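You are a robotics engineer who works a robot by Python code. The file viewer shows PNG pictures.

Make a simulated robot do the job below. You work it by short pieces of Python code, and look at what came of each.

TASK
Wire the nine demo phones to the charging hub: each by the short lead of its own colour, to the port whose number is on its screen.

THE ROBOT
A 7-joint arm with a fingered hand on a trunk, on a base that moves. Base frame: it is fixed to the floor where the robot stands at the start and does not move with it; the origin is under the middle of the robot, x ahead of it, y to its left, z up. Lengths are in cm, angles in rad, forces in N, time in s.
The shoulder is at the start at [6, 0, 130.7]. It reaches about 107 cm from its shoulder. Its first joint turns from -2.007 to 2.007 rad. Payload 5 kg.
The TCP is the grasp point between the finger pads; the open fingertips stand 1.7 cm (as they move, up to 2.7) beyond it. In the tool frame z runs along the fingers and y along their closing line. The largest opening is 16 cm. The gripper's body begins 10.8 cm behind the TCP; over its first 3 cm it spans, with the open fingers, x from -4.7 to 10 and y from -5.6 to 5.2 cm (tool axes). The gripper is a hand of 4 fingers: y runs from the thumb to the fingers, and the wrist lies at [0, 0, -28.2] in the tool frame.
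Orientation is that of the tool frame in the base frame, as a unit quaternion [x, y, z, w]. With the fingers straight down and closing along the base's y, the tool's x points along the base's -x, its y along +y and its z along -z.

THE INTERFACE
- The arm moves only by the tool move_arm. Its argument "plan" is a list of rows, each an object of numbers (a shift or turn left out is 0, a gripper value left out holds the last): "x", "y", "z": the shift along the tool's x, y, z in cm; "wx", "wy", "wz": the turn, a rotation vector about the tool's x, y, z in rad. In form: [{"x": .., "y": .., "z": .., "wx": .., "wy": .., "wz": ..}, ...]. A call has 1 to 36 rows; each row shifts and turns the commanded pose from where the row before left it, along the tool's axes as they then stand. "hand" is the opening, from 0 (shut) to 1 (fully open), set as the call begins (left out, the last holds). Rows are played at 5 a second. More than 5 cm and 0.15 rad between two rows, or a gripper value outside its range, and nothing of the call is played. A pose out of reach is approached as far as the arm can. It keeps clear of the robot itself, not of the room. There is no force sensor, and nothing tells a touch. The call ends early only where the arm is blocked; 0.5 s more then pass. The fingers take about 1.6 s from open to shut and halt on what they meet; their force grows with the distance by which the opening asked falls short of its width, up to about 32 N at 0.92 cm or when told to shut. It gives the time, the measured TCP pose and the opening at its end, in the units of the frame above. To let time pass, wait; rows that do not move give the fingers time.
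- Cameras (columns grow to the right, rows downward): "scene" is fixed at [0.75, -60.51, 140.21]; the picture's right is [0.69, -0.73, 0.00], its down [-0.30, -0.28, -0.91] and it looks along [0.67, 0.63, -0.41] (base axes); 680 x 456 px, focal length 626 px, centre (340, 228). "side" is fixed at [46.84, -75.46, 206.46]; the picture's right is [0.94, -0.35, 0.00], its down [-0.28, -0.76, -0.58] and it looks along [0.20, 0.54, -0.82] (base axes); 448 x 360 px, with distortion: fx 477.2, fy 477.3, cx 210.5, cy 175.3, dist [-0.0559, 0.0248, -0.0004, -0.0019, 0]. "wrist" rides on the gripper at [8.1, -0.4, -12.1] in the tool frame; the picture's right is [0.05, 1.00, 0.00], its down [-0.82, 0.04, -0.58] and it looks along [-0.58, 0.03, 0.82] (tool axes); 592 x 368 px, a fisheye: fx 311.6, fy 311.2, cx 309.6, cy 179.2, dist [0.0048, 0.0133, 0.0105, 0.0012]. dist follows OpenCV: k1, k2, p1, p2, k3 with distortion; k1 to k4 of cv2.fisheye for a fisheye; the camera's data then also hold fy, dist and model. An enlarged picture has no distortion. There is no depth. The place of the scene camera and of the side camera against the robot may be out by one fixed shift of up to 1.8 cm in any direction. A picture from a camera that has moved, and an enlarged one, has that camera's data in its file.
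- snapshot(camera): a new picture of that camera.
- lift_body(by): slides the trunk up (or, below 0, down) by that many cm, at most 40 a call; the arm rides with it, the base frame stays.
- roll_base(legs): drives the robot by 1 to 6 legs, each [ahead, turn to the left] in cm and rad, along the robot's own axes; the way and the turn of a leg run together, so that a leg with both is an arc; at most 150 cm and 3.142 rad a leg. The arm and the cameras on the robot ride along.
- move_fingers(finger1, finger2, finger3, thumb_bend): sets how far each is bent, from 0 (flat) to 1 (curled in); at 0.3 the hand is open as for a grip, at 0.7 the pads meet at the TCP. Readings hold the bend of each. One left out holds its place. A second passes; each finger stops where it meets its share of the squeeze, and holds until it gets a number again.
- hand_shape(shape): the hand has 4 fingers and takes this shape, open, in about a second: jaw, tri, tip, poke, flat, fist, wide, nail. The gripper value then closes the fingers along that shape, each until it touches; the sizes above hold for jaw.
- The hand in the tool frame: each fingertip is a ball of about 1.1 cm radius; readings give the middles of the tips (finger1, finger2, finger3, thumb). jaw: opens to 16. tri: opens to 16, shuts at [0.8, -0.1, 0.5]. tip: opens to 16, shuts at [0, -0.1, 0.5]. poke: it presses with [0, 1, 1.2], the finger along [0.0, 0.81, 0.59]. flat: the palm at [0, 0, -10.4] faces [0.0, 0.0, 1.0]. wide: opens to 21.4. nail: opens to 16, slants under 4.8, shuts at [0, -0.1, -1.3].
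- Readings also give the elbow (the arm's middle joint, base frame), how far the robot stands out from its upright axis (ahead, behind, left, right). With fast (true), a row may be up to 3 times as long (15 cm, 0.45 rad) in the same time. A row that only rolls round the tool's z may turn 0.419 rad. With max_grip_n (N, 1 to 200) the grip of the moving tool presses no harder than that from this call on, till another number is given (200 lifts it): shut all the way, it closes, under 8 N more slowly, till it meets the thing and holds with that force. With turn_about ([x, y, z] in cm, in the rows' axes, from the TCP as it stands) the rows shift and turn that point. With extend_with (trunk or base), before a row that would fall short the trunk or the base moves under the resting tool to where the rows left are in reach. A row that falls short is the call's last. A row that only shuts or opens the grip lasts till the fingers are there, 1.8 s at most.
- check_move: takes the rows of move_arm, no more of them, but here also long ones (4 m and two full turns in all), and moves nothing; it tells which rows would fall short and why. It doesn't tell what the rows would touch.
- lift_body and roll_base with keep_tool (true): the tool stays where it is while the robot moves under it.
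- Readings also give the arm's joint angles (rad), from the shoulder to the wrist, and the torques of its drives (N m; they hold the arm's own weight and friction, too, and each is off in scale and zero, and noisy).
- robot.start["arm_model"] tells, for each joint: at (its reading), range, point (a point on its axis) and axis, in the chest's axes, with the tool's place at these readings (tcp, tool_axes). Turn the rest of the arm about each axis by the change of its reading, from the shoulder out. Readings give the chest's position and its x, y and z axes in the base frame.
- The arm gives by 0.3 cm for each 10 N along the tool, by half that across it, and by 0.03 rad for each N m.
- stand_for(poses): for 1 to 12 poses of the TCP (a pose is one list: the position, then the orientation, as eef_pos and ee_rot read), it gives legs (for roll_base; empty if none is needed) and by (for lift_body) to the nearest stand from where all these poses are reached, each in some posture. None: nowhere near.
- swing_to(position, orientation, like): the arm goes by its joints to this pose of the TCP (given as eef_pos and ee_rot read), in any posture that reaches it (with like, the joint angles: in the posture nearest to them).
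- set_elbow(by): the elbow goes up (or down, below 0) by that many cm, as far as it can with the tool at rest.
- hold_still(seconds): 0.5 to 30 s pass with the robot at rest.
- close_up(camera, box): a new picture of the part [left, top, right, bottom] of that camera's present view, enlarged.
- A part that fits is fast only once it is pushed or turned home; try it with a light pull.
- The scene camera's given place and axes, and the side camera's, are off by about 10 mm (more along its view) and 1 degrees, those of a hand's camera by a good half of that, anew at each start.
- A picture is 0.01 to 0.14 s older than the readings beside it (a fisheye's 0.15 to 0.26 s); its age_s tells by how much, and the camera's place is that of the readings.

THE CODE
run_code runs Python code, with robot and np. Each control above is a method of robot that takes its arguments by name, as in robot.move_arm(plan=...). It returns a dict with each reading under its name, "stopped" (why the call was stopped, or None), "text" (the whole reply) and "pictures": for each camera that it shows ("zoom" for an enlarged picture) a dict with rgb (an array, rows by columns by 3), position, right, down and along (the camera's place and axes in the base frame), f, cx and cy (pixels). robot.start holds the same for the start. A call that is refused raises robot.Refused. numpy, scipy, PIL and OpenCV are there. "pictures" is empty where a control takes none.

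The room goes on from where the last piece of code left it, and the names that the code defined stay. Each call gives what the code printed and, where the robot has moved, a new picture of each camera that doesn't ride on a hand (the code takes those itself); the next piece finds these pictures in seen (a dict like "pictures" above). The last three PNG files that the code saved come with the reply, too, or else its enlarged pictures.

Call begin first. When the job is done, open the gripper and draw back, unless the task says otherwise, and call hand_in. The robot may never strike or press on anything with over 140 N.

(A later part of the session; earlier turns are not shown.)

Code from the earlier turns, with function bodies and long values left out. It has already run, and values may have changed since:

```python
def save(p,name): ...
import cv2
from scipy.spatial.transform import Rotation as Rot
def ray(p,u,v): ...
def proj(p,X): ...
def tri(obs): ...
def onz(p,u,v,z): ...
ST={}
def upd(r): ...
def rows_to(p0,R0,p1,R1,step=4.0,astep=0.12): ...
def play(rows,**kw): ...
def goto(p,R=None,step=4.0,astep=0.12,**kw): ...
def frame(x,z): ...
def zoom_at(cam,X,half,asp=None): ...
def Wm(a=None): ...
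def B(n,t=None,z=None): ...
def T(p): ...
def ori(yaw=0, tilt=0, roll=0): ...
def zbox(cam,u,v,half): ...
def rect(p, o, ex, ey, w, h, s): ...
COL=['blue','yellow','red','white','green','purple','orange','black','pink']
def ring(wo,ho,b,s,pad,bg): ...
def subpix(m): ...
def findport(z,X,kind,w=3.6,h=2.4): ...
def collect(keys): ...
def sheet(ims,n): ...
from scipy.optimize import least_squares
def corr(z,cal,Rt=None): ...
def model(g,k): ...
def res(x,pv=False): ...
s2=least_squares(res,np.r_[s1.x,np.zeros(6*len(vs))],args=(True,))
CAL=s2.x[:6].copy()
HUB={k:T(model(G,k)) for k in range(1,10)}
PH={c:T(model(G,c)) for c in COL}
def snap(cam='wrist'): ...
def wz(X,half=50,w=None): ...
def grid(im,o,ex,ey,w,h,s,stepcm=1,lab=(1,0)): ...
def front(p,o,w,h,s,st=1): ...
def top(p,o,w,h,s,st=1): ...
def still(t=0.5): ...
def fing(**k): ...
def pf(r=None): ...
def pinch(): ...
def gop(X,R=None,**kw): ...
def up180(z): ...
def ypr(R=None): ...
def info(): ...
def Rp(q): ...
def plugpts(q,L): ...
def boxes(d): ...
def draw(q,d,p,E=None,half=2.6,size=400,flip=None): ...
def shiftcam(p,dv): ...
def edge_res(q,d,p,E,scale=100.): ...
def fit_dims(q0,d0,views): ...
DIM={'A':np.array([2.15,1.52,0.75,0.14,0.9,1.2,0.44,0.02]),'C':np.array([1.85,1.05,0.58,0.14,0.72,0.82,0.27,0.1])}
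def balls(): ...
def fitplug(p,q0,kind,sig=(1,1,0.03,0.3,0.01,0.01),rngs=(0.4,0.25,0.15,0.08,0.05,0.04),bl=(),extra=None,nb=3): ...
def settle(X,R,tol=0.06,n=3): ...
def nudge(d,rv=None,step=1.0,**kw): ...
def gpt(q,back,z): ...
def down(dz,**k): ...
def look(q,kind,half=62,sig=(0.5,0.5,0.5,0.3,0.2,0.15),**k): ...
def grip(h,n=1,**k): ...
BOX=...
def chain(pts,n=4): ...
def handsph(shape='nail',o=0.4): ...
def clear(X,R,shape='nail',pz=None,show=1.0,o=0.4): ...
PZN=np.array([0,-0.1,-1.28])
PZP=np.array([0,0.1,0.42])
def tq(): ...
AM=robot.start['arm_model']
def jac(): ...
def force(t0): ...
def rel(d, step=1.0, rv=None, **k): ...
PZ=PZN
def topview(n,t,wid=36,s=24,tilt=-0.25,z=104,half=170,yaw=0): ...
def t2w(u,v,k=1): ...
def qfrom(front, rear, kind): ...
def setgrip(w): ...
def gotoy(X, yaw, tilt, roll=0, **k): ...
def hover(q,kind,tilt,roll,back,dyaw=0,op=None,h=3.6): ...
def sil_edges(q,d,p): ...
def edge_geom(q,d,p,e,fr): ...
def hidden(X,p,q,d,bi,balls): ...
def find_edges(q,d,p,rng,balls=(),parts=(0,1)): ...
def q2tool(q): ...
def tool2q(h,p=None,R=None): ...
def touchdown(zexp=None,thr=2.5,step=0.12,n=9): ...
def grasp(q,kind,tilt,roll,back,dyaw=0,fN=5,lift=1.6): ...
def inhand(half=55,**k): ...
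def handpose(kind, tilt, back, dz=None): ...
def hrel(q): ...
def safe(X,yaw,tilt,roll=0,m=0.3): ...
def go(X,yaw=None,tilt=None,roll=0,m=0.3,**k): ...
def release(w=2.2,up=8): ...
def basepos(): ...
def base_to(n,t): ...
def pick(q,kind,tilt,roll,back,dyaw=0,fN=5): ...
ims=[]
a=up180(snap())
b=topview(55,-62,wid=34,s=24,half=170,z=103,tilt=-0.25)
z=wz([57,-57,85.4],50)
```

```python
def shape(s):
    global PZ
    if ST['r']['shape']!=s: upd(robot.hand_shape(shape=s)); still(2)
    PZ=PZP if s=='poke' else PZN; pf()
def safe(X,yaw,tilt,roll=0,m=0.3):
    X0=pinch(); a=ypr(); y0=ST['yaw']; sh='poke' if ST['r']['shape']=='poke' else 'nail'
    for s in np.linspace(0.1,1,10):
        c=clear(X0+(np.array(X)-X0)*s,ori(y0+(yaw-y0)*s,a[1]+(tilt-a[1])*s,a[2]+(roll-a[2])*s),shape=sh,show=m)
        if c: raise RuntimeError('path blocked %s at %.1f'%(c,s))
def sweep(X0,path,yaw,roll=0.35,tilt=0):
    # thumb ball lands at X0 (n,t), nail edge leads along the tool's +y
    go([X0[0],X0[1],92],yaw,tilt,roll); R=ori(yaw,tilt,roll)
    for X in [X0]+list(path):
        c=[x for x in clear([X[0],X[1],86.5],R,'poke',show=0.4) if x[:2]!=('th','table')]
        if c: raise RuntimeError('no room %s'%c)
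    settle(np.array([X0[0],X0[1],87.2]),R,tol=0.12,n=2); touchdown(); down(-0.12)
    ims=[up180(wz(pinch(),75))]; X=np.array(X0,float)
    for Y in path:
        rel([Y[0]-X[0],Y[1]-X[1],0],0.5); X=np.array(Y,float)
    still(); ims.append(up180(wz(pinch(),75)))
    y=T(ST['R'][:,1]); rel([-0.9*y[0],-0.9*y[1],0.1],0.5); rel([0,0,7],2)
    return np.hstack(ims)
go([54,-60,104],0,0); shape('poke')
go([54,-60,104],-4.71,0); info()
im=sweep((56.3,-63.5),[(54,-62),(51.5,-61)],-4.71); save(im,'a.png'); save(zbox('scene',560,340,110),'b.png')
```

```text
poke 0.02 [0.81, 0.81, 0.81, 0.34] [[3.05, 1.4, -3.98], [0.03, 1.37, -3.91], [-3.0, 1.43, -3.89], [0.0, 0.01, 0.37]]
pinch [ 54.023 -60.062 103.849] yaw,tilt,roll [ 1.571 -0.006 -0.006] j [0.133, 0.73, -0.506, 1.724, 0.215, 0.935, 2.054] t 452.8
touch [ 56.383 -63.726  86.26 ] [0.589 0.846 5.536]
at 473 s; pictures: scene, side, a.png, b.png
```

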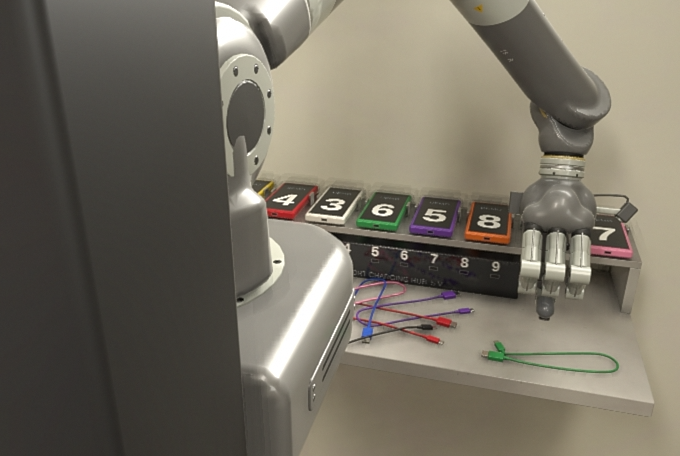

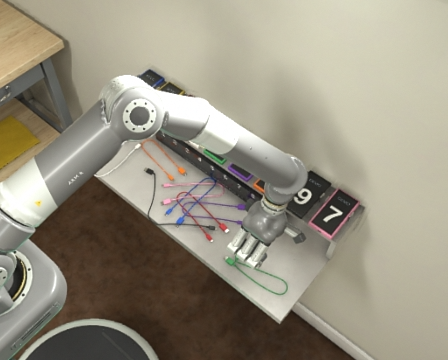

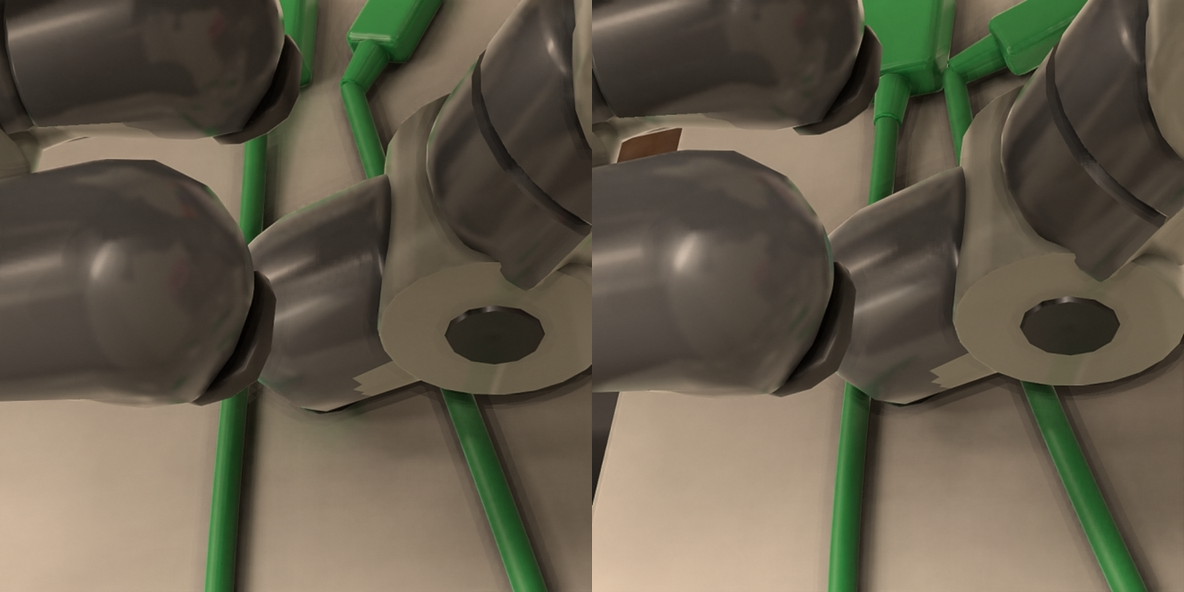

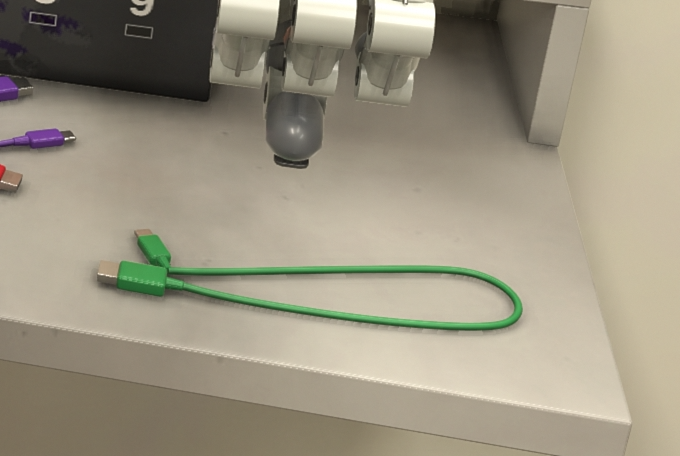

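```python
go([54,-60,103],-4.71,-0.2); shape('nail'); setgrip(9)
b=topview(52,-60,wid=34,s=24,half=170,z=100,tilt=-0.25,yaw=1.571); save(b,'b.png'); info()
z=wz([52,-57,85.4],55); save(top(z,[51.5,-57,85.6],9,7,70),'a.png')
```

```text
nail 15.99 [0.01, 0.3, 0.02, 0.3] [[2.98, 12.5, -1.48], [-0.01, 9.18, 0.59], [-3.02, 12.4, -1.51], [-0.04, -9.32, 0.41]]
pinch [ 52.057 -60.258  99.99 ] yaw,tilt,roll [ 1.572 -0.25   0.   ] j [-0.051, 0.813, -0.595, 1.881, 0.265, 0.56, 2.292] t 480.6
at 481 s; pictures: scene, side, b.png, a.png
```

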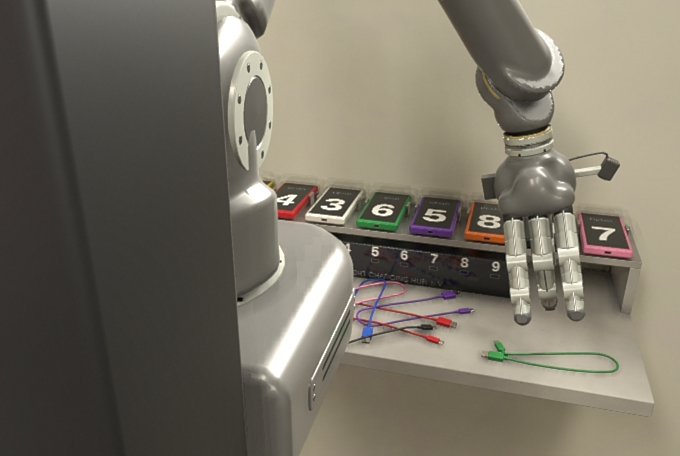

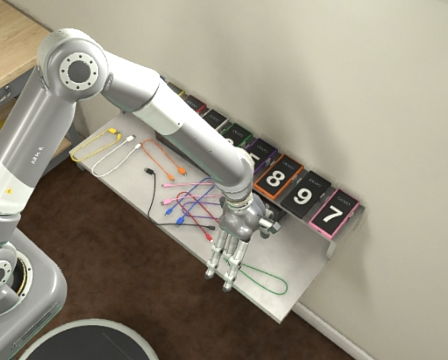

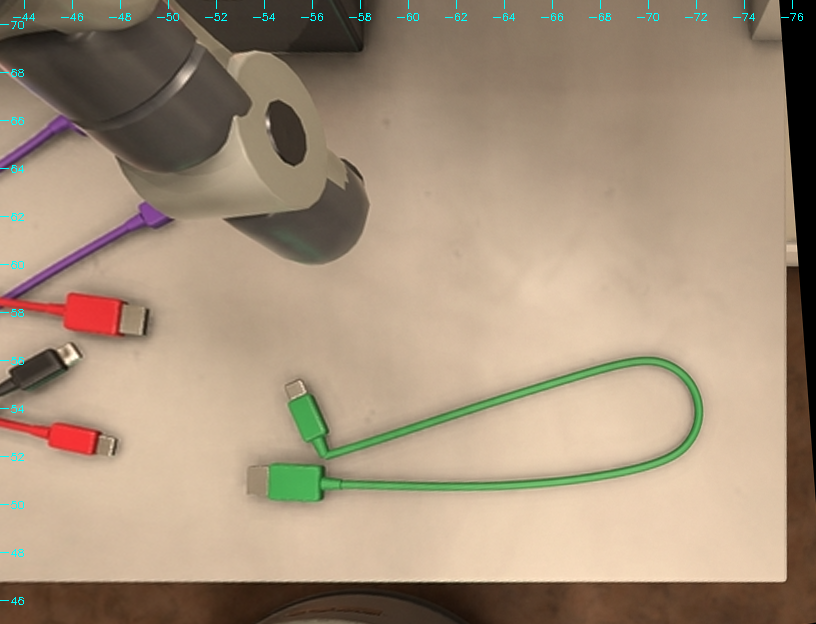

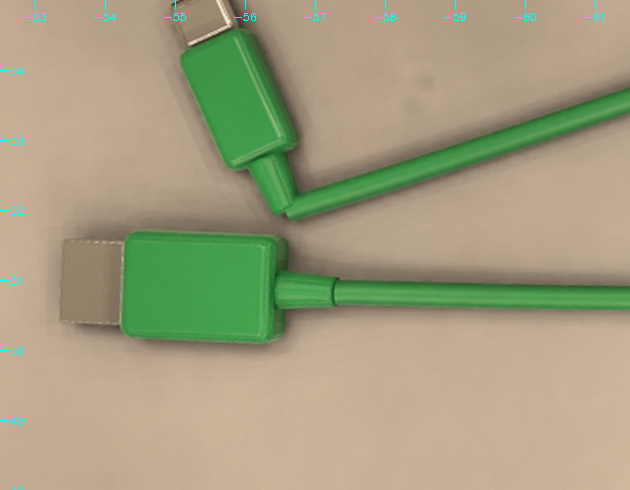

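```python
q=qfrom((293,381),(316,438),'C'); print(q)
go([52,-57,100],0.2,0.35)
im=pick(q,'C',0.35,0.08,0.95,dyaw=-0.2); save(im,'a.png'); save(up180(snap()),'b.png')
```

```text
[ 54.461 -55.476  85.39    0.384  -0.03    0.   ]
clearance [('f1', 'table', 0.38)]
plug [ 54.44  -55.356  85.246   0.418  -0.004  -0.014] 71 63 0.0027 balls in plug frame [-0.485  1.764  3.708] [-1.43  -2.205  3.405]
plug [ 54.544 -55.354  85.271   0.423  -0.004  -0.004] 71 60 0.0027 balls in plug frame [-0.448  2.052  2.029] [-1.272 -1.949  1.802]
touch [ 53.53  -55.931  86.28 ] [ 0.369 -0.131  4.683]
plug [ 54.616 -55.366  85.241   0.423  -0.006  -0.001] 70 63 0.0032 balls in plug frame [-0.818  1.925  1.142] [-1.631 -2.079  0.923]
nail 0.23 [0.16, 0.74, 0.16, 0.6] [[2.93, 10.89, -0.2], [0.01, 1.1, -1.11], [-3.08, 10.85, -0.27], [0.04, -1.63, -1.36]]
plug [ 54.617 -55.91   86.798   0.204  -0.045   0.082] 37 33 0.0086 balls in plug frame [-1.054  1.583  0.883] [-1.124 -1.148  1.102]
in hand: tilt 0.399 yaw -0.020 roll 0.000 pos [-0.59  -0.504  0.101]
at 511 s; pictures: scene, side, a.png, b.png
```

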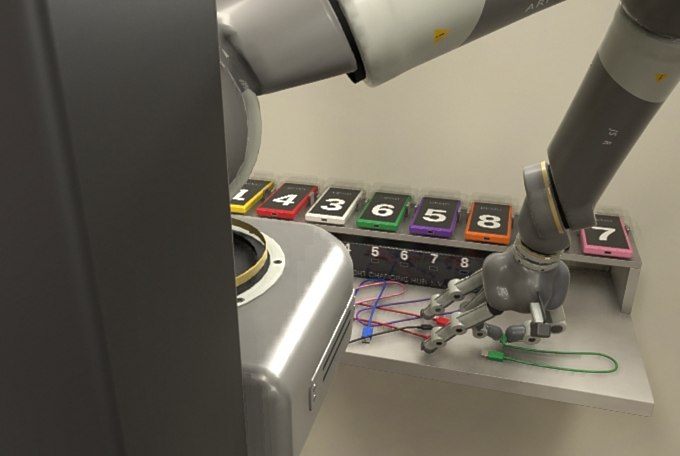

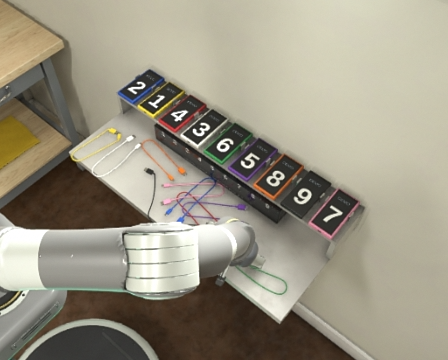

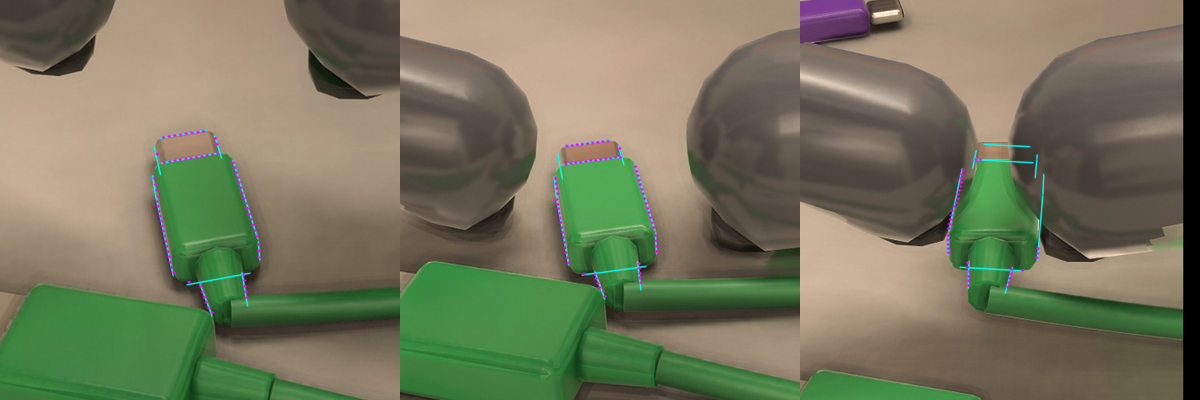

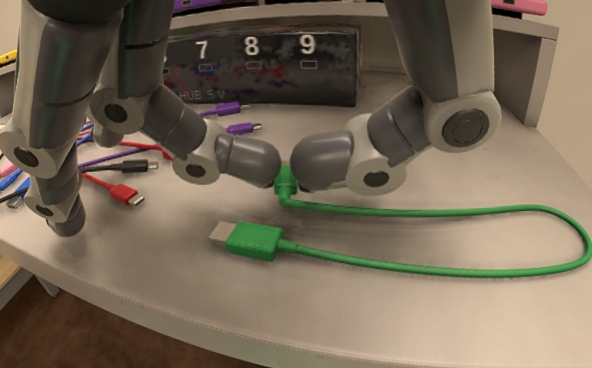

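```python
go([58,-60,104],0.1,0.25,step=2); go([60,-58,126],0,0.25,step=2); still(1)
a=zbox('scene',520,250,200)['rgb']
r=upd(robot.set_elbow(by=30))
go([58,-14,126],-1.5,0.25,step=2); still(3); info()
save(a,'a.png'); save(zoom_at('side',B(58,-10,95),80),'b.png')
```

```text
pinch [ 58.111 -14.003 125.91 ] yaw,tilt,roll [-1.498  0.249  0.004] j [-0.368, 0.482, 0.082, 1.477, -0.731, 1.532, 0.033] t 528.7
at 529 s; pictures: scene, side, a.png, b.png
```

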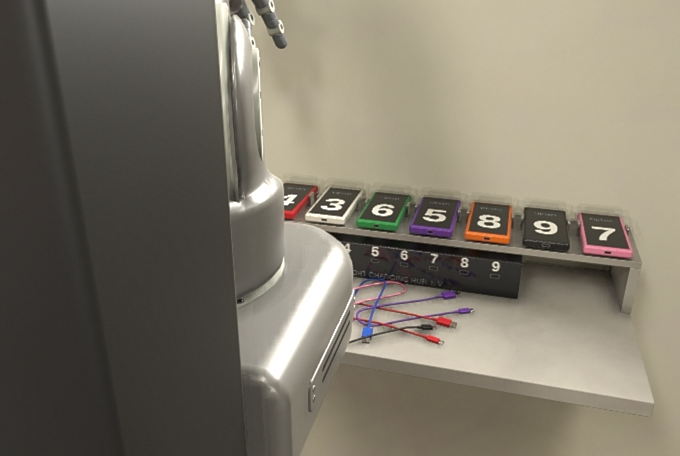

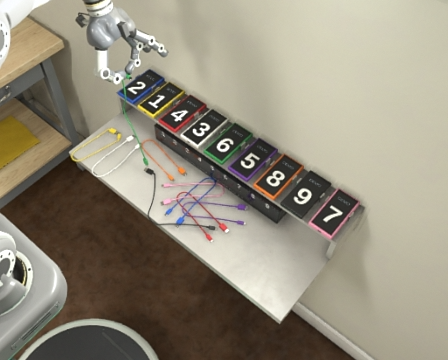

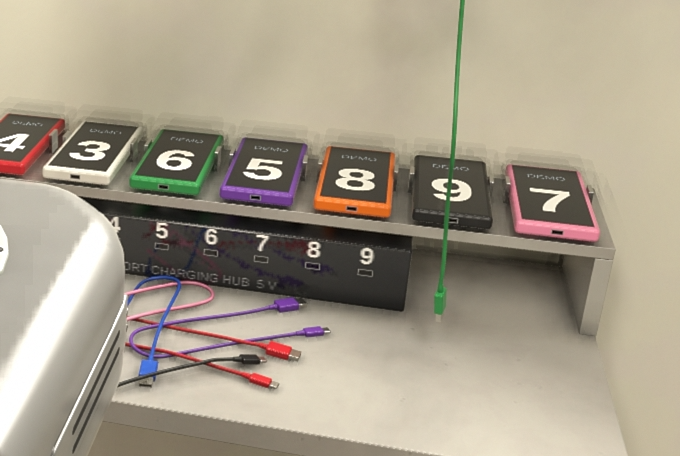

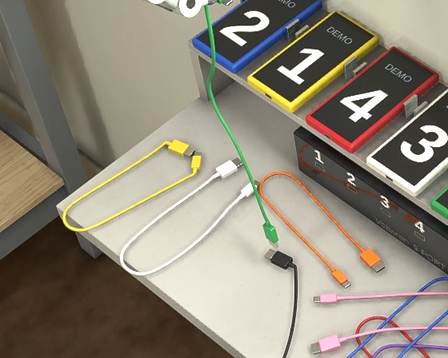

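```python
print(T(onz(seen['side'],145,161,89)))
ims=[]
go([57.5,-12.5,124.5],-1.5,0.25,step=1); still(1)
for X in ([57.5,-9,121],[57.5,-3,116],[56,0,109],[53,-2,99]):
    go(X,-1.5,0.25,step=1); still(); ims.append(zoom_at('side',B(56,-4,88),65)['rgb'][:,60:400])
save(np.hstack(ims),'b.png')
```

```text
[ 58.93  -14.845  89.   ]
at 543 s; pictures: scene, side, b.png
```

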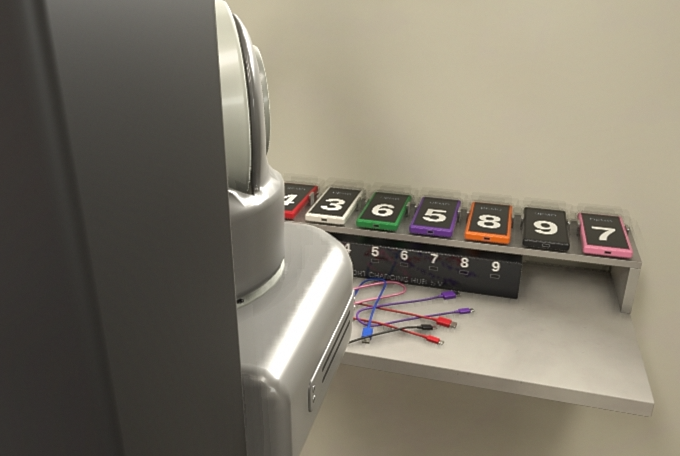

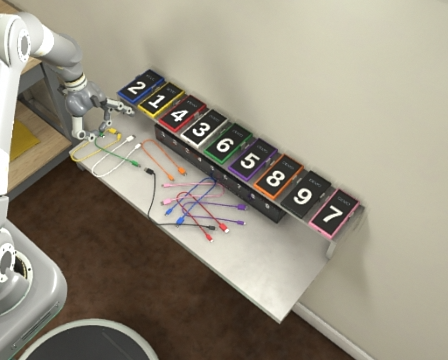

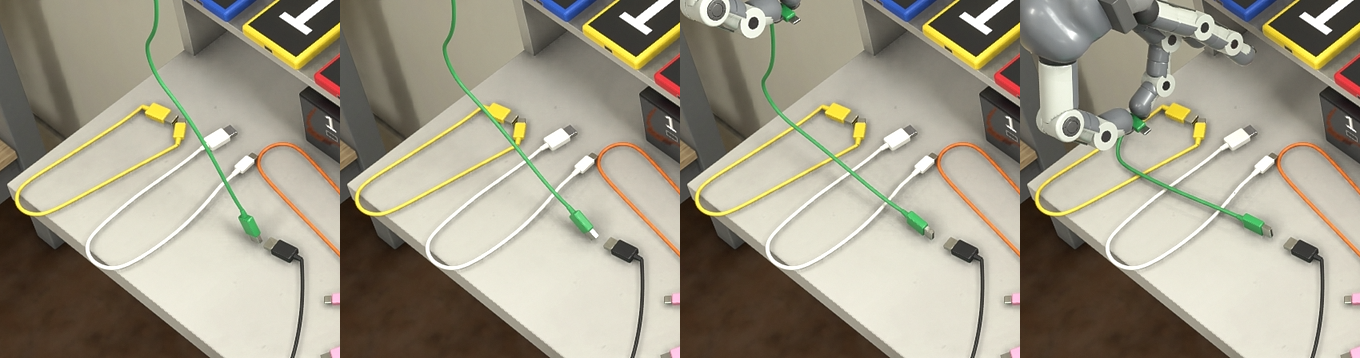

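```python
go([51.5,-6,92],-1.5,0.25,0.05,step=1); go([51.5,-10,87.6],-1.5,0.25,0.07,step=1,m=0.2); still()
release(); go([54,-8,102],0,0); setgrip(14); b=topview(55,-7,wid=38,s=24,half=180,z=105); ST['yaw']=0
save(b,'b.png')
```

```text
nail 2.11 [0.03, 0.7, 0.02, 0.55] [[2.98, 12.27, -1.39], [-0.02, 2.24, -1.1], [-2.96, 12.4, -1.36], [0.0, -2.4, -1.41]]
at 558 s; pictures: scene, side, b.png
```

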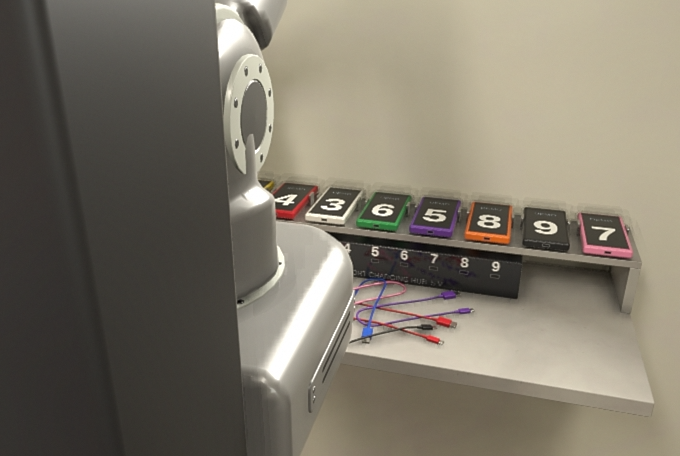

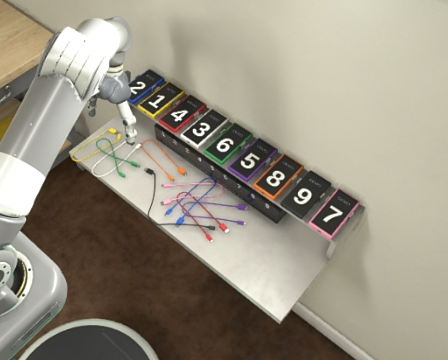

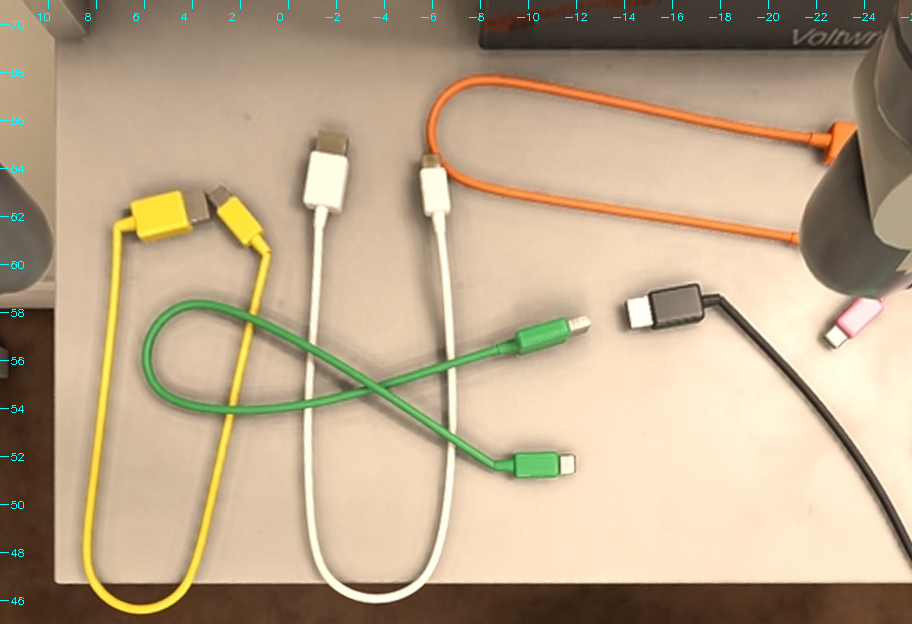

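```python
q=qfrom((626,314),(704,302),'A'); print(q)
go([56,-20,100],1.65,0.5); info()
q,o=hover(q,'A',0.62,0.11,2.35); info(); save(o['im'],'a.png'); save(up180(snap()),'b.png')
```

```text
[ 58.072 -15.091  85.475   1.723  -0.03    0.   ]
pinch [ 56.004 -20.163  99.973] yaw,tilt,roll [1.647 0.501 0.002] j [0.817, 1.194, 1.08, 1.85, -0.983, 0.84, -2.911] t 562.0
clearance [('f1', 'table', 0.19)]
plug [ 58.209 -14.946  85.318   1.752   0.001  -0.007] 91 84 0.0038 balls in plug frame [-2.39   2.502  7.363] [-2.658 -2.148  6.897]
pinch [ 58.433 -17.505  92.434] yaw,tilt,roll [1.707 0.606 0.113] j [0.806, 1.726, 1.337, 1.557, -1.48, 1.285, -3.014] t 569.3
at 569 s; pictures: scene, side, a.png, b.png
```

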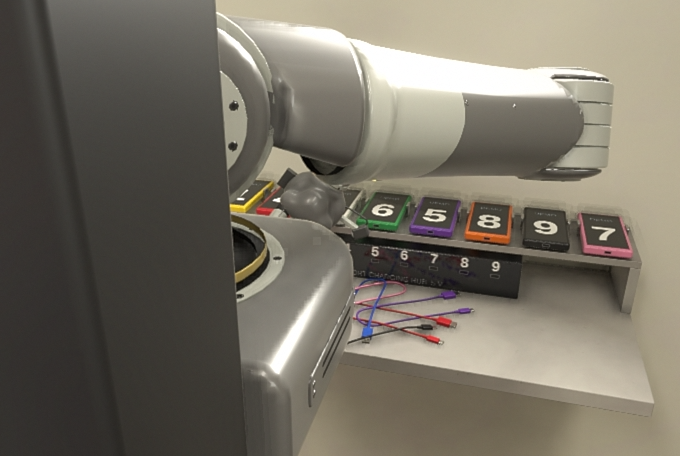

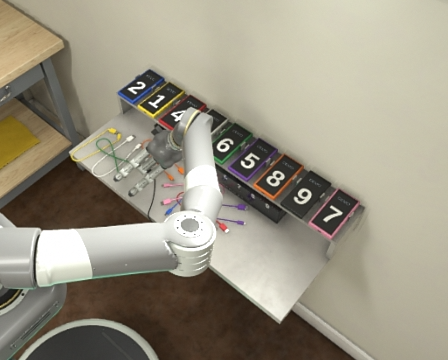

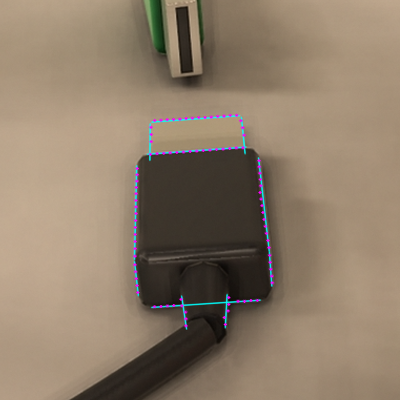

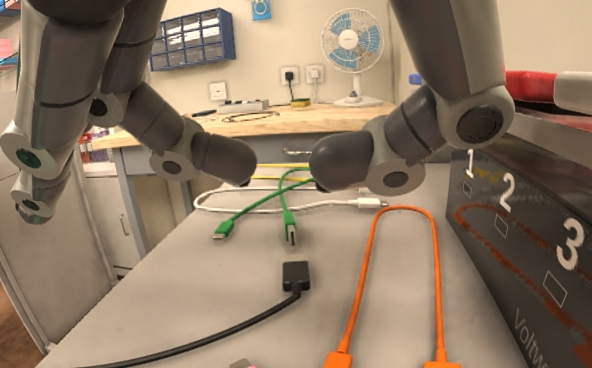

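```python
RNG=np.array(AM['range']); AT=np.array(AM['at'])
def fk(qj):
    Rm=np.eye(3); t=np.zeros(3); el=None
    for i in range(7):
        pt=Rm@np.array(AM['point'][i])+t; ax=Rm@np.array(AM['axis'][i])
        if i==3: el=pt
        D=Rot.from_rotvec(ax/np.linalg.norm(ax)*(qj[i]-AT[i])).as_matrix(); Rm=D@Rm; t=D@(t-pt)+pt
    C=np.array(ST['r']['chest axes']).T; c=np.array(ST['r']['chest position'])
    return c+C@(Rm@np.array(AM['tcp'])+t), C@Rm@np.array(AM['tool_axes']).T, c+C@el
def iks(X,R,j3s=(0,),seeds=((0,0.8,-1.3),(0,-0.8,-1.3),(1.5,-0.8,1),(-1.5,0.8,-1),(1.5,0.8,-2),(-1.5,-0.8,1),(2.5,-0.8,1),(-2.5,-0.8,1))):
    p=B(X)-R@PZ; out=[]
    for j3 in j3s:
        for s in seeds:
            def f(x):
                a,b,_=fk(np.r_[x[:2],j3,x[2:]]); return np.r_[(a-p)/20,Rot.from_matrix(b.T@R).as_rotvec()]
            r=least_squares(f,np.r_[0,0.8,1.8,s])
            if r.cost>1e-6: continue
            x=np.r_[r.x[:2],j3,r.x[2:]]; x=(x+np.pi)%(2*np.pi)-np.pi
            if not any(np.allclose(x,o,atol=0.02) for o in out) and x[1]>-0.3 and x[3]>0: out.append(x)
    return out
def showik(X,R,j3s=(-0.5,0,0.5)):
    for x in iks(X,R,j3s): print(x.round(2),'margin %.2f'%np.min(np.minimum(x-RNG[:,0],RNG[:,1]-x)))
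go([50,-22,104],1.3,0.3); go([44,-28,118],0.5,0.2); upd(robot.set_elbow(by=40)); info()
print(fk(ST['r']['joint angles'])[0],ST['p'])
qb=q.copy()
print('pick'); showik(gpt(qb,2.35,86.5),ori(1.75,0.62,0.11))
print('hub9'); showik(HUB[9]+[-2.5,0,1],ori(0.0,0.62,0))
print('hub3'); showik(HUB[3]+[-2.5,0,1],ori(0.0,0.62,0))
print('phone'); showik(PH['black']+[-2,0,1],ori(0.0,0.3,0))
```

```text
pinch [ 44.049 -27.754 117.835] yaw,tilt,roll [0.504 0.196 0.003] j [1.283, 0.108, 1.381, 2.332, -0.236, 0.709, -2.112] t 575.8
[ 52.093  -3.358 116.557] [ 51.99  -3.28 116.58]
pick
[-0.34  1.28 -0.5   1.45  0.89  1.4   1.78] margin 1.11
[-0.34  1.28 -0.5   1.45 -1.46 -1.4  -0.57] margin 1.11
[0.01 1.2  0.   1.45 0.51 1.05 2.09] margin 0.91
[ 0.01  1.2   0.    1.45 -2.06 -1.05 -0.49] margin 0.80
[ 0.36  1.28  0.5   1.45 -0.11  0.87  2.56] margin 0.44
[ 0.36  1.28  0.5   1.45 -2.79 -0.87 -0.13] margin 0.07
hub9
[ 0.02  1.11 -0.5   1.8  -0.75 -0.73 -0.46] margin 0.77
[ 0.02  1.11 -0.5   1.8   2.01  0.73  2.3 ] margin 0.70
[ 0.43  1.01  0.    1.8  -0.68 -0.4  -1.07] margin 0.77
[0.43 1.01 0.   1.8  2.27 0.4  1.87] margin 0.60
[ 0.85  1.11  0.5   1.8   0.32 -0.26 -2.48] margin 0.52
[ 0.85  1.11  0.5   1.8  -2.95  0.26  0.53] margin -0.09
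hub3
[-0.64  1.08 -0.5   1.91 -0.27 -0.44 -0.54] margin 0.66
[-0.64  1.08 -0.5   1.91  2.65  0.44  2.38] margin 0.21
[-0.2   0.98  0.    1.91  0.46 -0.43 -1.61] margin 0.66
[-0.2   0.98  0.    1.91 -2.9   0.43  1.31] margin -0.04
[ 0.24  1.08  0.5   1.91  0.89 -0.67 -2.27] margin 0.66
[ 0.24  1.08  0.5   1.91 -2.59  0.67  0.53] margin 0.27
phone
[ 0.15  1.02 -0.5   1.5   0.83  0.73 -2.94] margin 0.06
[ 0.15  1.02 -0.5   1.5  -1.94 -0.73  0.58] margin 0.92
[ 0.49  0.95  0.    1.5   0.19  0.52 -2.44] margin 0.56
[ 0.49  0.95  0.    1.5  -2.69 -0.52  0.96] margin 0.17
[ 0.83  1.02  0.5   1.5  -0.72  0.56 -1.82] margin 1.07
[ 0.83  1.02  0.5   1.5   2.71 -0.56  1.61] margin 0.15
at 576 s; pictures: scene, side
```

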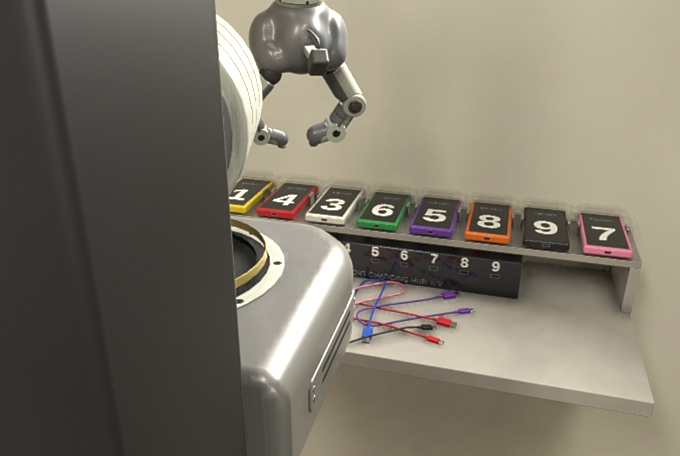

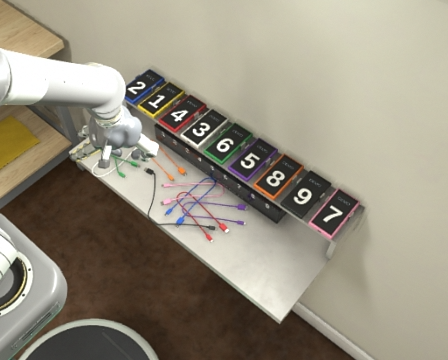

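```python
def swing(X,yaw,tilt,roll,branch,j3=0.0):
    R=ori(yaw,tilt,roll); sol=[x for x in iks(X,R,(j3,)) if np.sign(x[5])==branch]
    x=max(sol,key=lambda x:np.min(np.minimum(x-RNG[:,0],RNG[:,1]-x))); print('like',x.round(2))
    r=upd(robot.swing_to(position=[float(v) for v in B(X)-R@PZ],orientation=[float(v) for v in Rot.from_matrix(R).as_quat()],like=[float(v) for v in x])); ST['yaw']=yaw; print(r['stopped']); info()
swing([45,-22,118],1.7,0.62,0,-1,j3=-0.3)
go([56,-19,100],1.75,0.62,0.11); info()
q,o=hover(qb,'A',0.62,0.11,2.35); info(); save(o['im'],'a.png'); save(up180(snap()),'b.png')
```

```text
like [-0.15  0.28 -0.3   2.15 -2.   -1.26 -0.43]
None
pinch [ 45.026 -21.888 118.023] yaw,tilt,roll [ 1.696  0.618 -0.002] j [-0.119, 0.278, -0.269, 2.15, -2.007, -1.251, -0.424] t 580.9
pinch [ 56.115 -19.136 100.091] yaw,tilt,roll [1.759 0.625 0.112] j [-0.099, 0.885, -0.182, 1.681, -1.93, -1.243, -0.452] t 582.6
clearance [('f1', 'table', 0.07)]
plug [ 58.116 -14.956  85.279   1.747   0.009  -0.004] 88 85 0.0033 balls in plug frame [-2.282  2.248  3.714] [-2.337 -2.411  3.262]
pinch [ 58.586 -17.274  88.737] yaw,tilt,roll [1.748 0.616 0.113] j [-0.106, 1.152, -0.155, 1.491, -1.887, -1.148, -0.518] t 584.8
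at 585 s; pictures: scene, side, a.png, b.png
```

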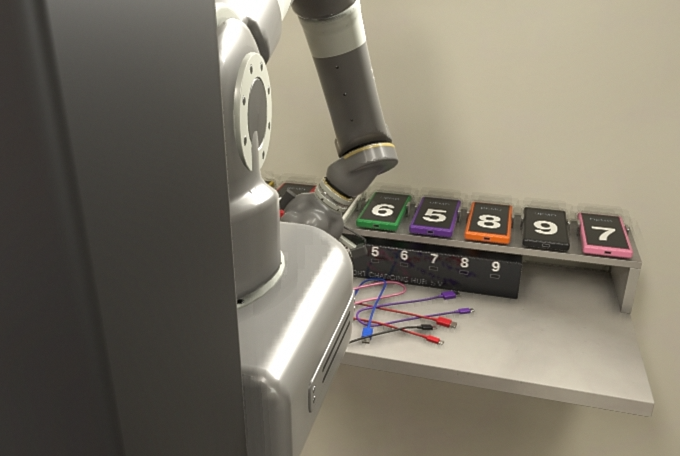

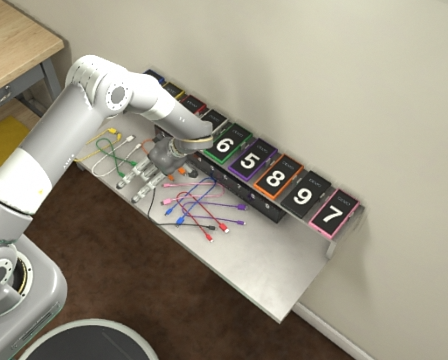

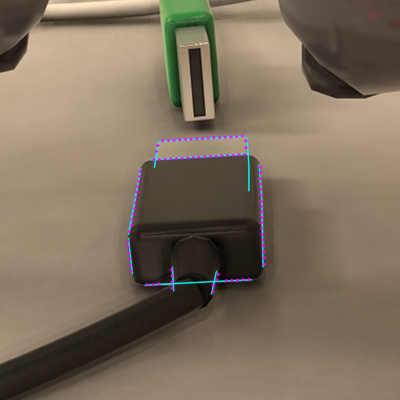

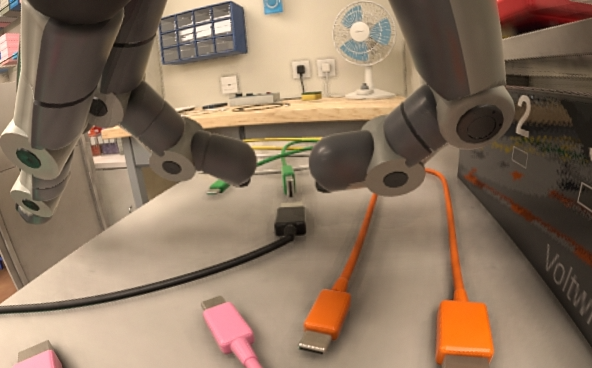

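```python
o0=grasp(q,'A',0.62,0.11,2.3)
ST['hand']=handpose('A',0.62,2.35)
q,o2=inhand(sig=(0.3,0.3,0.3,0.05,0.12,0.04)); print(hrel(q)); info()
save(np.hstack([o0['im'],o2['im']]),'a.png'); save(up180(o2['z']),'b.png')
```

```text
plug [ 58.194 -14.928  85.177   1.747   0.006  -0.002] 83 76 0.0036 balls in plug frame [-1.998  2.39   2.215] [-2.039 -2.27   1.769]
touch [ 58.625 -17.502  86.58 ] [1.06  0.685 4.88 ]
plug [ 58.092 -14.79   85.288   1.746   0.01   -0.001] 78 68 0.0034 balls in plug frame [-2.704  2.269  1.528] [-2.752 -2.395  1.128]
nail 0.55 [0.15, 0.73, 0.15, 0.58] [[2.97, 10.86, -0.29], [0.04, 1.25, -1.04], [-3.02, 10.99, -0.25], [0.04, -1.76, -1.35]]
plug [ 58.493 -14.863  86.777   1.715   0.073   0.033] 41 35 0.0034 balls in plug frame [-2.314  1.598  1.234] [-2.392 -1.427  1.253]
in hand: tilt 0.539 yaw -0.027 roll -0.082 pos [-1.341 -0.504  1.068]
pinch [ 58.661 -17.324  87.957] yaw,tilt,roll [1.75  0.616 0.112] j [-0.106, 1.173, -0.155, 1.47, -1.885, -1.152, -0.518] t 596.6
at 597 s; pictures: scene, side, a.png, b.png
```

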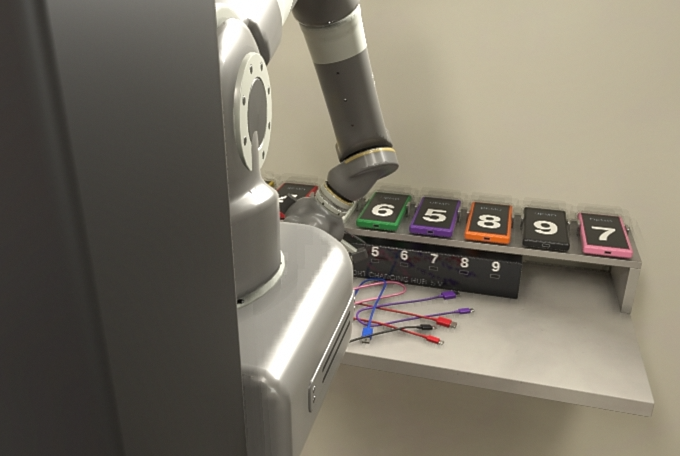

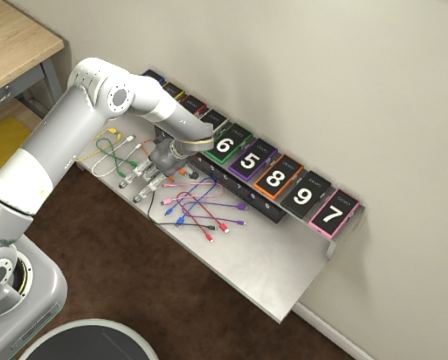

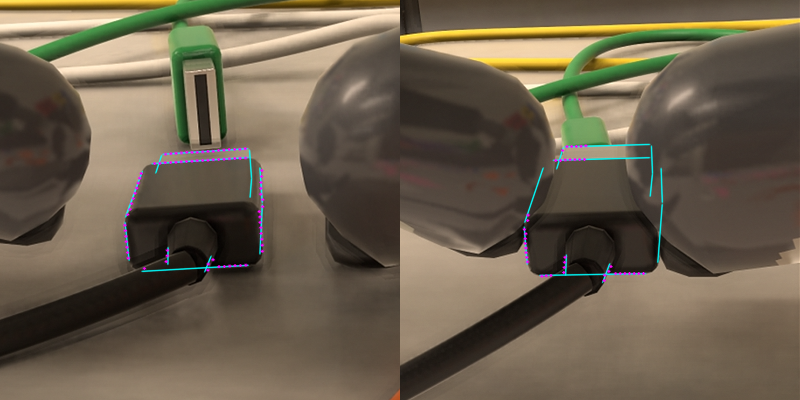

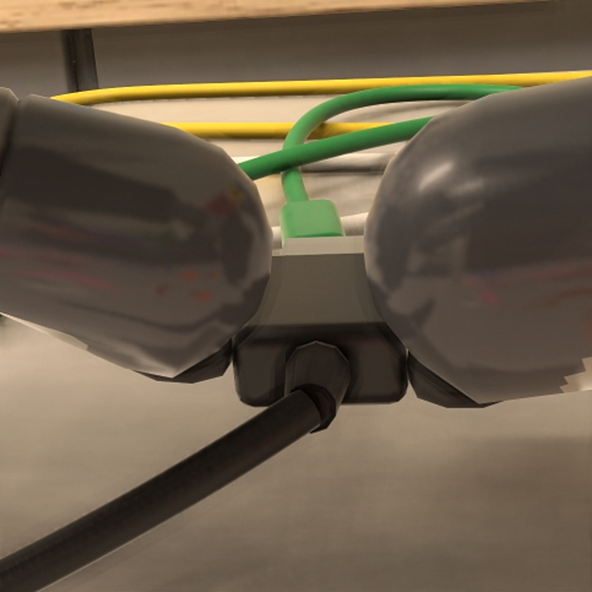

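```python
go([57,-20,94],1.6,0.62,0.08,step=1,m=None); go([56,-32,108],0.9,0.7,0.08,step=2); info()
go([57,-44,125],0.3,0.9,0.08,step=2); still(1); info(); pf()
a=zbox('scene',480,250,200)['rgb']
go([60,-63,125],0.0,0.9,0.08,step=2); still(2); info()
save(np.hstack([a,zbox('scene',520,250,200)['rgb']]),'a.png')
q,o2=inhand(sig=(0.3,0.3,0.3,0.05,0.12,0.04)); print(hrel(q)); save(o2['im'],'b.png')
```

```text
pinch [ 55.948 -31.921 107.981] yaw,tilt,roll [0.9   0.707 0.087] j [0.136, 0.55, -0.223, 2.138, -1.531, -0.953, -0.506] t 601.1
pinch [ 57.072 -44.172 125.005] yaw,tilt,roll [0.293 0.901 0.075] j [0.229, 0.134, -0.312, 2.29, -1.391, -0.789, -0.272] t 605.1
nail 0.55 [0.14, 0.73, 0.14, 0.58] [[2.94, 11.04, -0.44], [0.04, 1.25, -1.04], [-2.98, 10.97, -0.4], [0.04, -1.76, -1.35]]
pinch [ 60.132 -63.037 124.953] yaw,tilt,roll [0.006 0.903 0.074] j [0.394, 0.346, -0.41, 2.016, -1.381, -0.836, -0.127] t 609.9
plug [ 62.907 -63.612 124.485  -0.116   0.369  -0.008] 38 24 0.0091 balls in plug frame [-2.496  1.609  1.395] [-2.389 -1.414  1.297]
in hand: tilt 0.524 yaw -0.087 roll -0.121 pos [-1.385 -0.726  1.158]
at 611 s; pictures: scene, side, a.png, b.png
```

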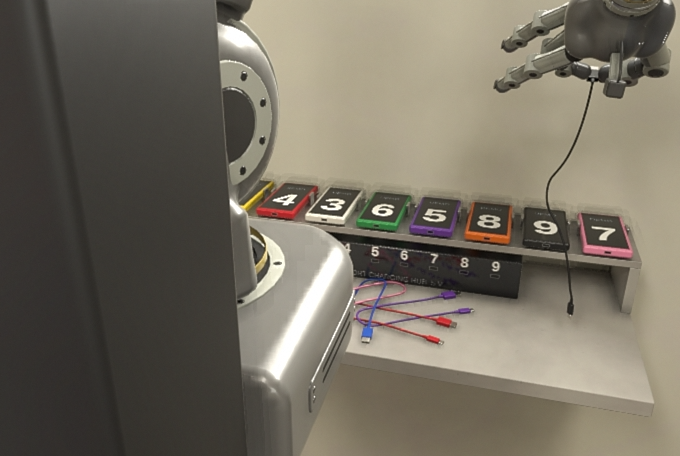

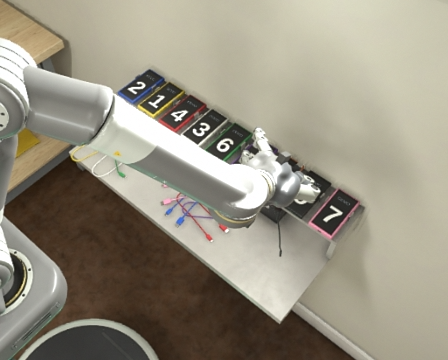

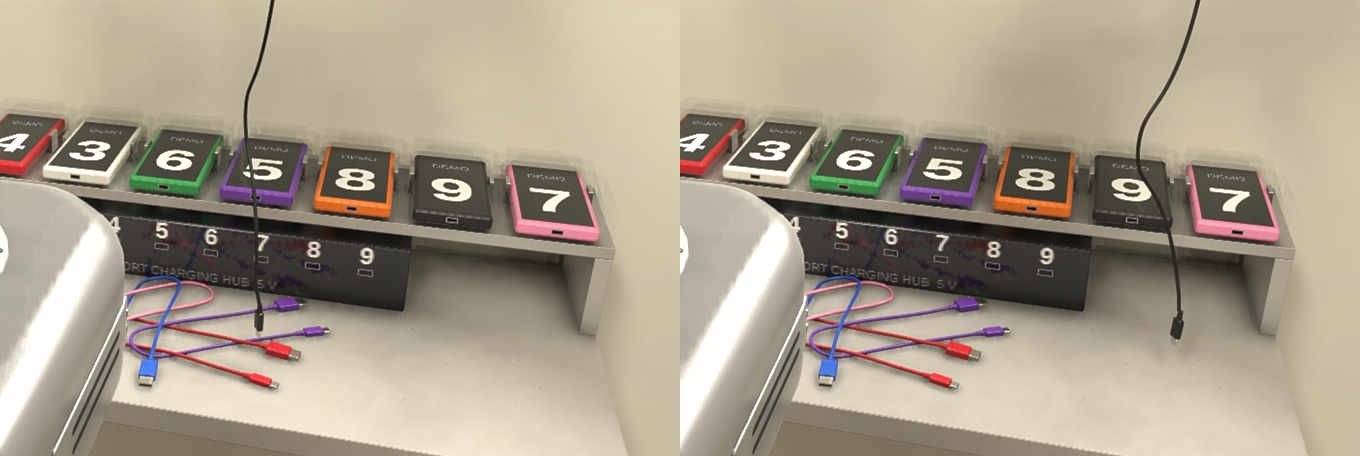

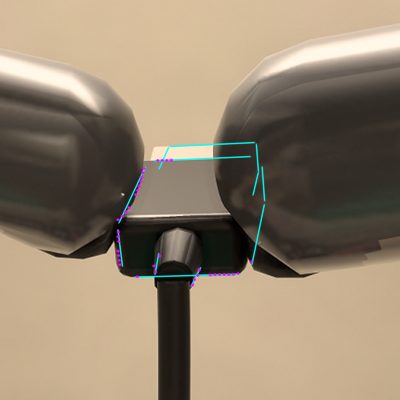

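```python
z=o2['z']; im=z['rgb'].copy()
for c,r in balls():
    uv=proj(z,c)[0]; rr=r*z['f']/np.linalg.norm(c-z['position']); cv2.circle(im,(int(uv[0]),int(uv[1])),int(rr),(0,255,255),1,cv2.LINE_AA); print(uv,rr)
im=cv2.resize(np.ascontiguousarray(im[::-1,::-1]),None,fx=1.6,fy=1.6,interpolation=cv2.INTER_CUBIC); save(im,'a.png'); print(z['f'],z['f']/np.linalg.norm(c-z['position']))
```

```text
[509.049 332.521] 133.16278179666014
[143.594 342.295] 161.65455347136592
1644.0 122.46557081164084
at 611 s; pictures: a.png
```

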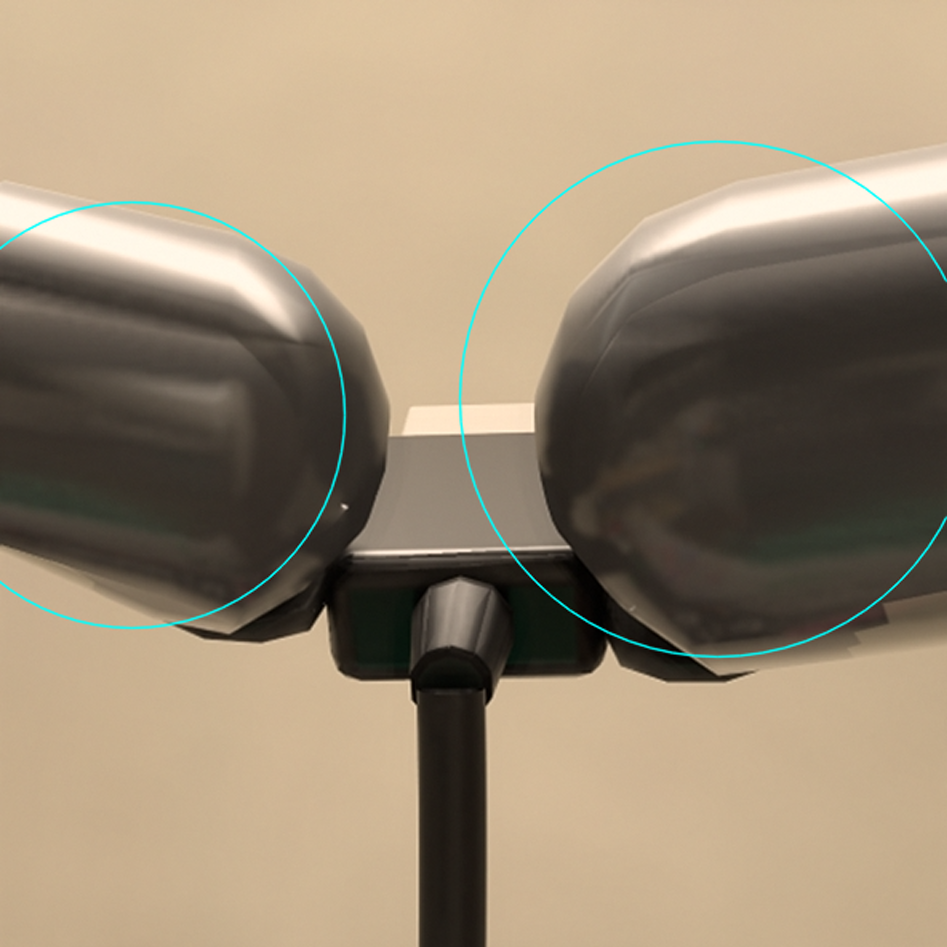

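```python
def uncorr(q,cal):
    Rt=q['Rt']; D=Rt@Rot.from_rotvec(cal[3:6]).as_matrix().T@Rt.T; z=dict(q); z['position']=q['position']-Rt@cal[:3]
    for k in('right','down','along'): z[k]=D@q[k]
    return z
zb=uncorr(o2['z'],CAL); bb=[b[0] for b in balls()]; buv=np.array([[478.8,325.0],[100.0,326.9]])
def res2(x):
    q=corr(zb,x[:6]); return np.r_[res(x,True),((proj(q,np.array(bb))-buv)/120).mean(0)*0.01/0.03]
s3=least_squares(res2,s2.x); print(s3.x[:15],s3.cost,s2.cost,s3.fun[-2:]*3); print(np.abs(s3.x[15:].reshape(-1,6)).max(0))
```

```text
[  0.738  -0.072   0.354  -0.009  -0.     -0.01    0.494  69.23  -32.797  88.951   5.195  69.234 -32.786  95.729   9.388] 0.003911205670797162 0.002975512857062565 [0.052 0.01 ]
[0.073 0.073 0.075 0.003 0.002 0.003]
at 611 s; pictures: none, as the robot has not moved
```

```python
CAL=s3.x[:6].copy(); G=s3.x[6:15].copy(); ANG=G[0]; W=Wm()
HUB={k:T(model(G,k)) for k in range(1,10)}; PH={c:T(model(G,c)) for c in COL}; NF=HUB[5][0]; tc=HUB[5][1]; print(HUB[9],PH['black'])
for k in BOX: BOX[k]=tuple([b[0]+0.01,b[1]+0.22,b[2]+0.07] for b in BOX[k])
ZT=85.15
def balls():
    f=ST['r']['fingertips']; return [(ST['p']+ST['R']@np.array(f[1]),1.12),(ST['p']+ST['R']@np.array(f[3]),1.30)]
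ST['hand']=handpose('A',0.56,2.4,1.2); ST['hand']=(ST['hand'][0],ST['hand'][1]@Rot.from_euler('x',-0.06).as_matrix())
q,o2=inhand(sig=(0.3,0.3,0.3,0.05,0.1,0.05),rngs=(0.2,0.15,0.1,0.06,0.04,0.03)); print(hrel(q)); save(draw(q,DIM['A'],o2['z'],find_edges(q,DIM['A'],o2['z'],0.03,balls()),half=1.6,size=600),'b.png')
ims=[]
go([64,-65,124],0,0.9,0.08,step=1); still(1)
for X,tl in (([62,-64,120],0.9),([58,-61,112],0.8),([58,-56,100],0.62),([63,-53.6,90.5],0.56)):
    go(X,0,tl,0.08,step=1.2); still(); ims.append(zbox('scene',540,310,130)['rgb'][:,120:600])
save(np.hstack(ims[1:]),'a.png'); save(up180(snap()),'c.png'); info()
```

```text
[ 69.23  -53.576  88.951] [ 69.234 -60.95   95.729]
plug [ 62.908 -63.188 124.57   -0.061   0.367   0.001] 47 43 0.0025 balls in plug frame [-2.397  1.377  1.244] [-2.445 -1.648  1.235]
in hand: tilt 0.532 yaw -0.036 roll -0.091 pos [-1.415 -0.321  1.106]
pinch [ 63.224 -53.762  90.666] yaw,tilt,roll [-0.003  0.556  0.078] j [0.239, 0.993, -0.286, 1.857, -0.979, -0.604, -0.499] t 625.8
at 626 s; pictures: scene, side, b.png, a.png, c.png
```

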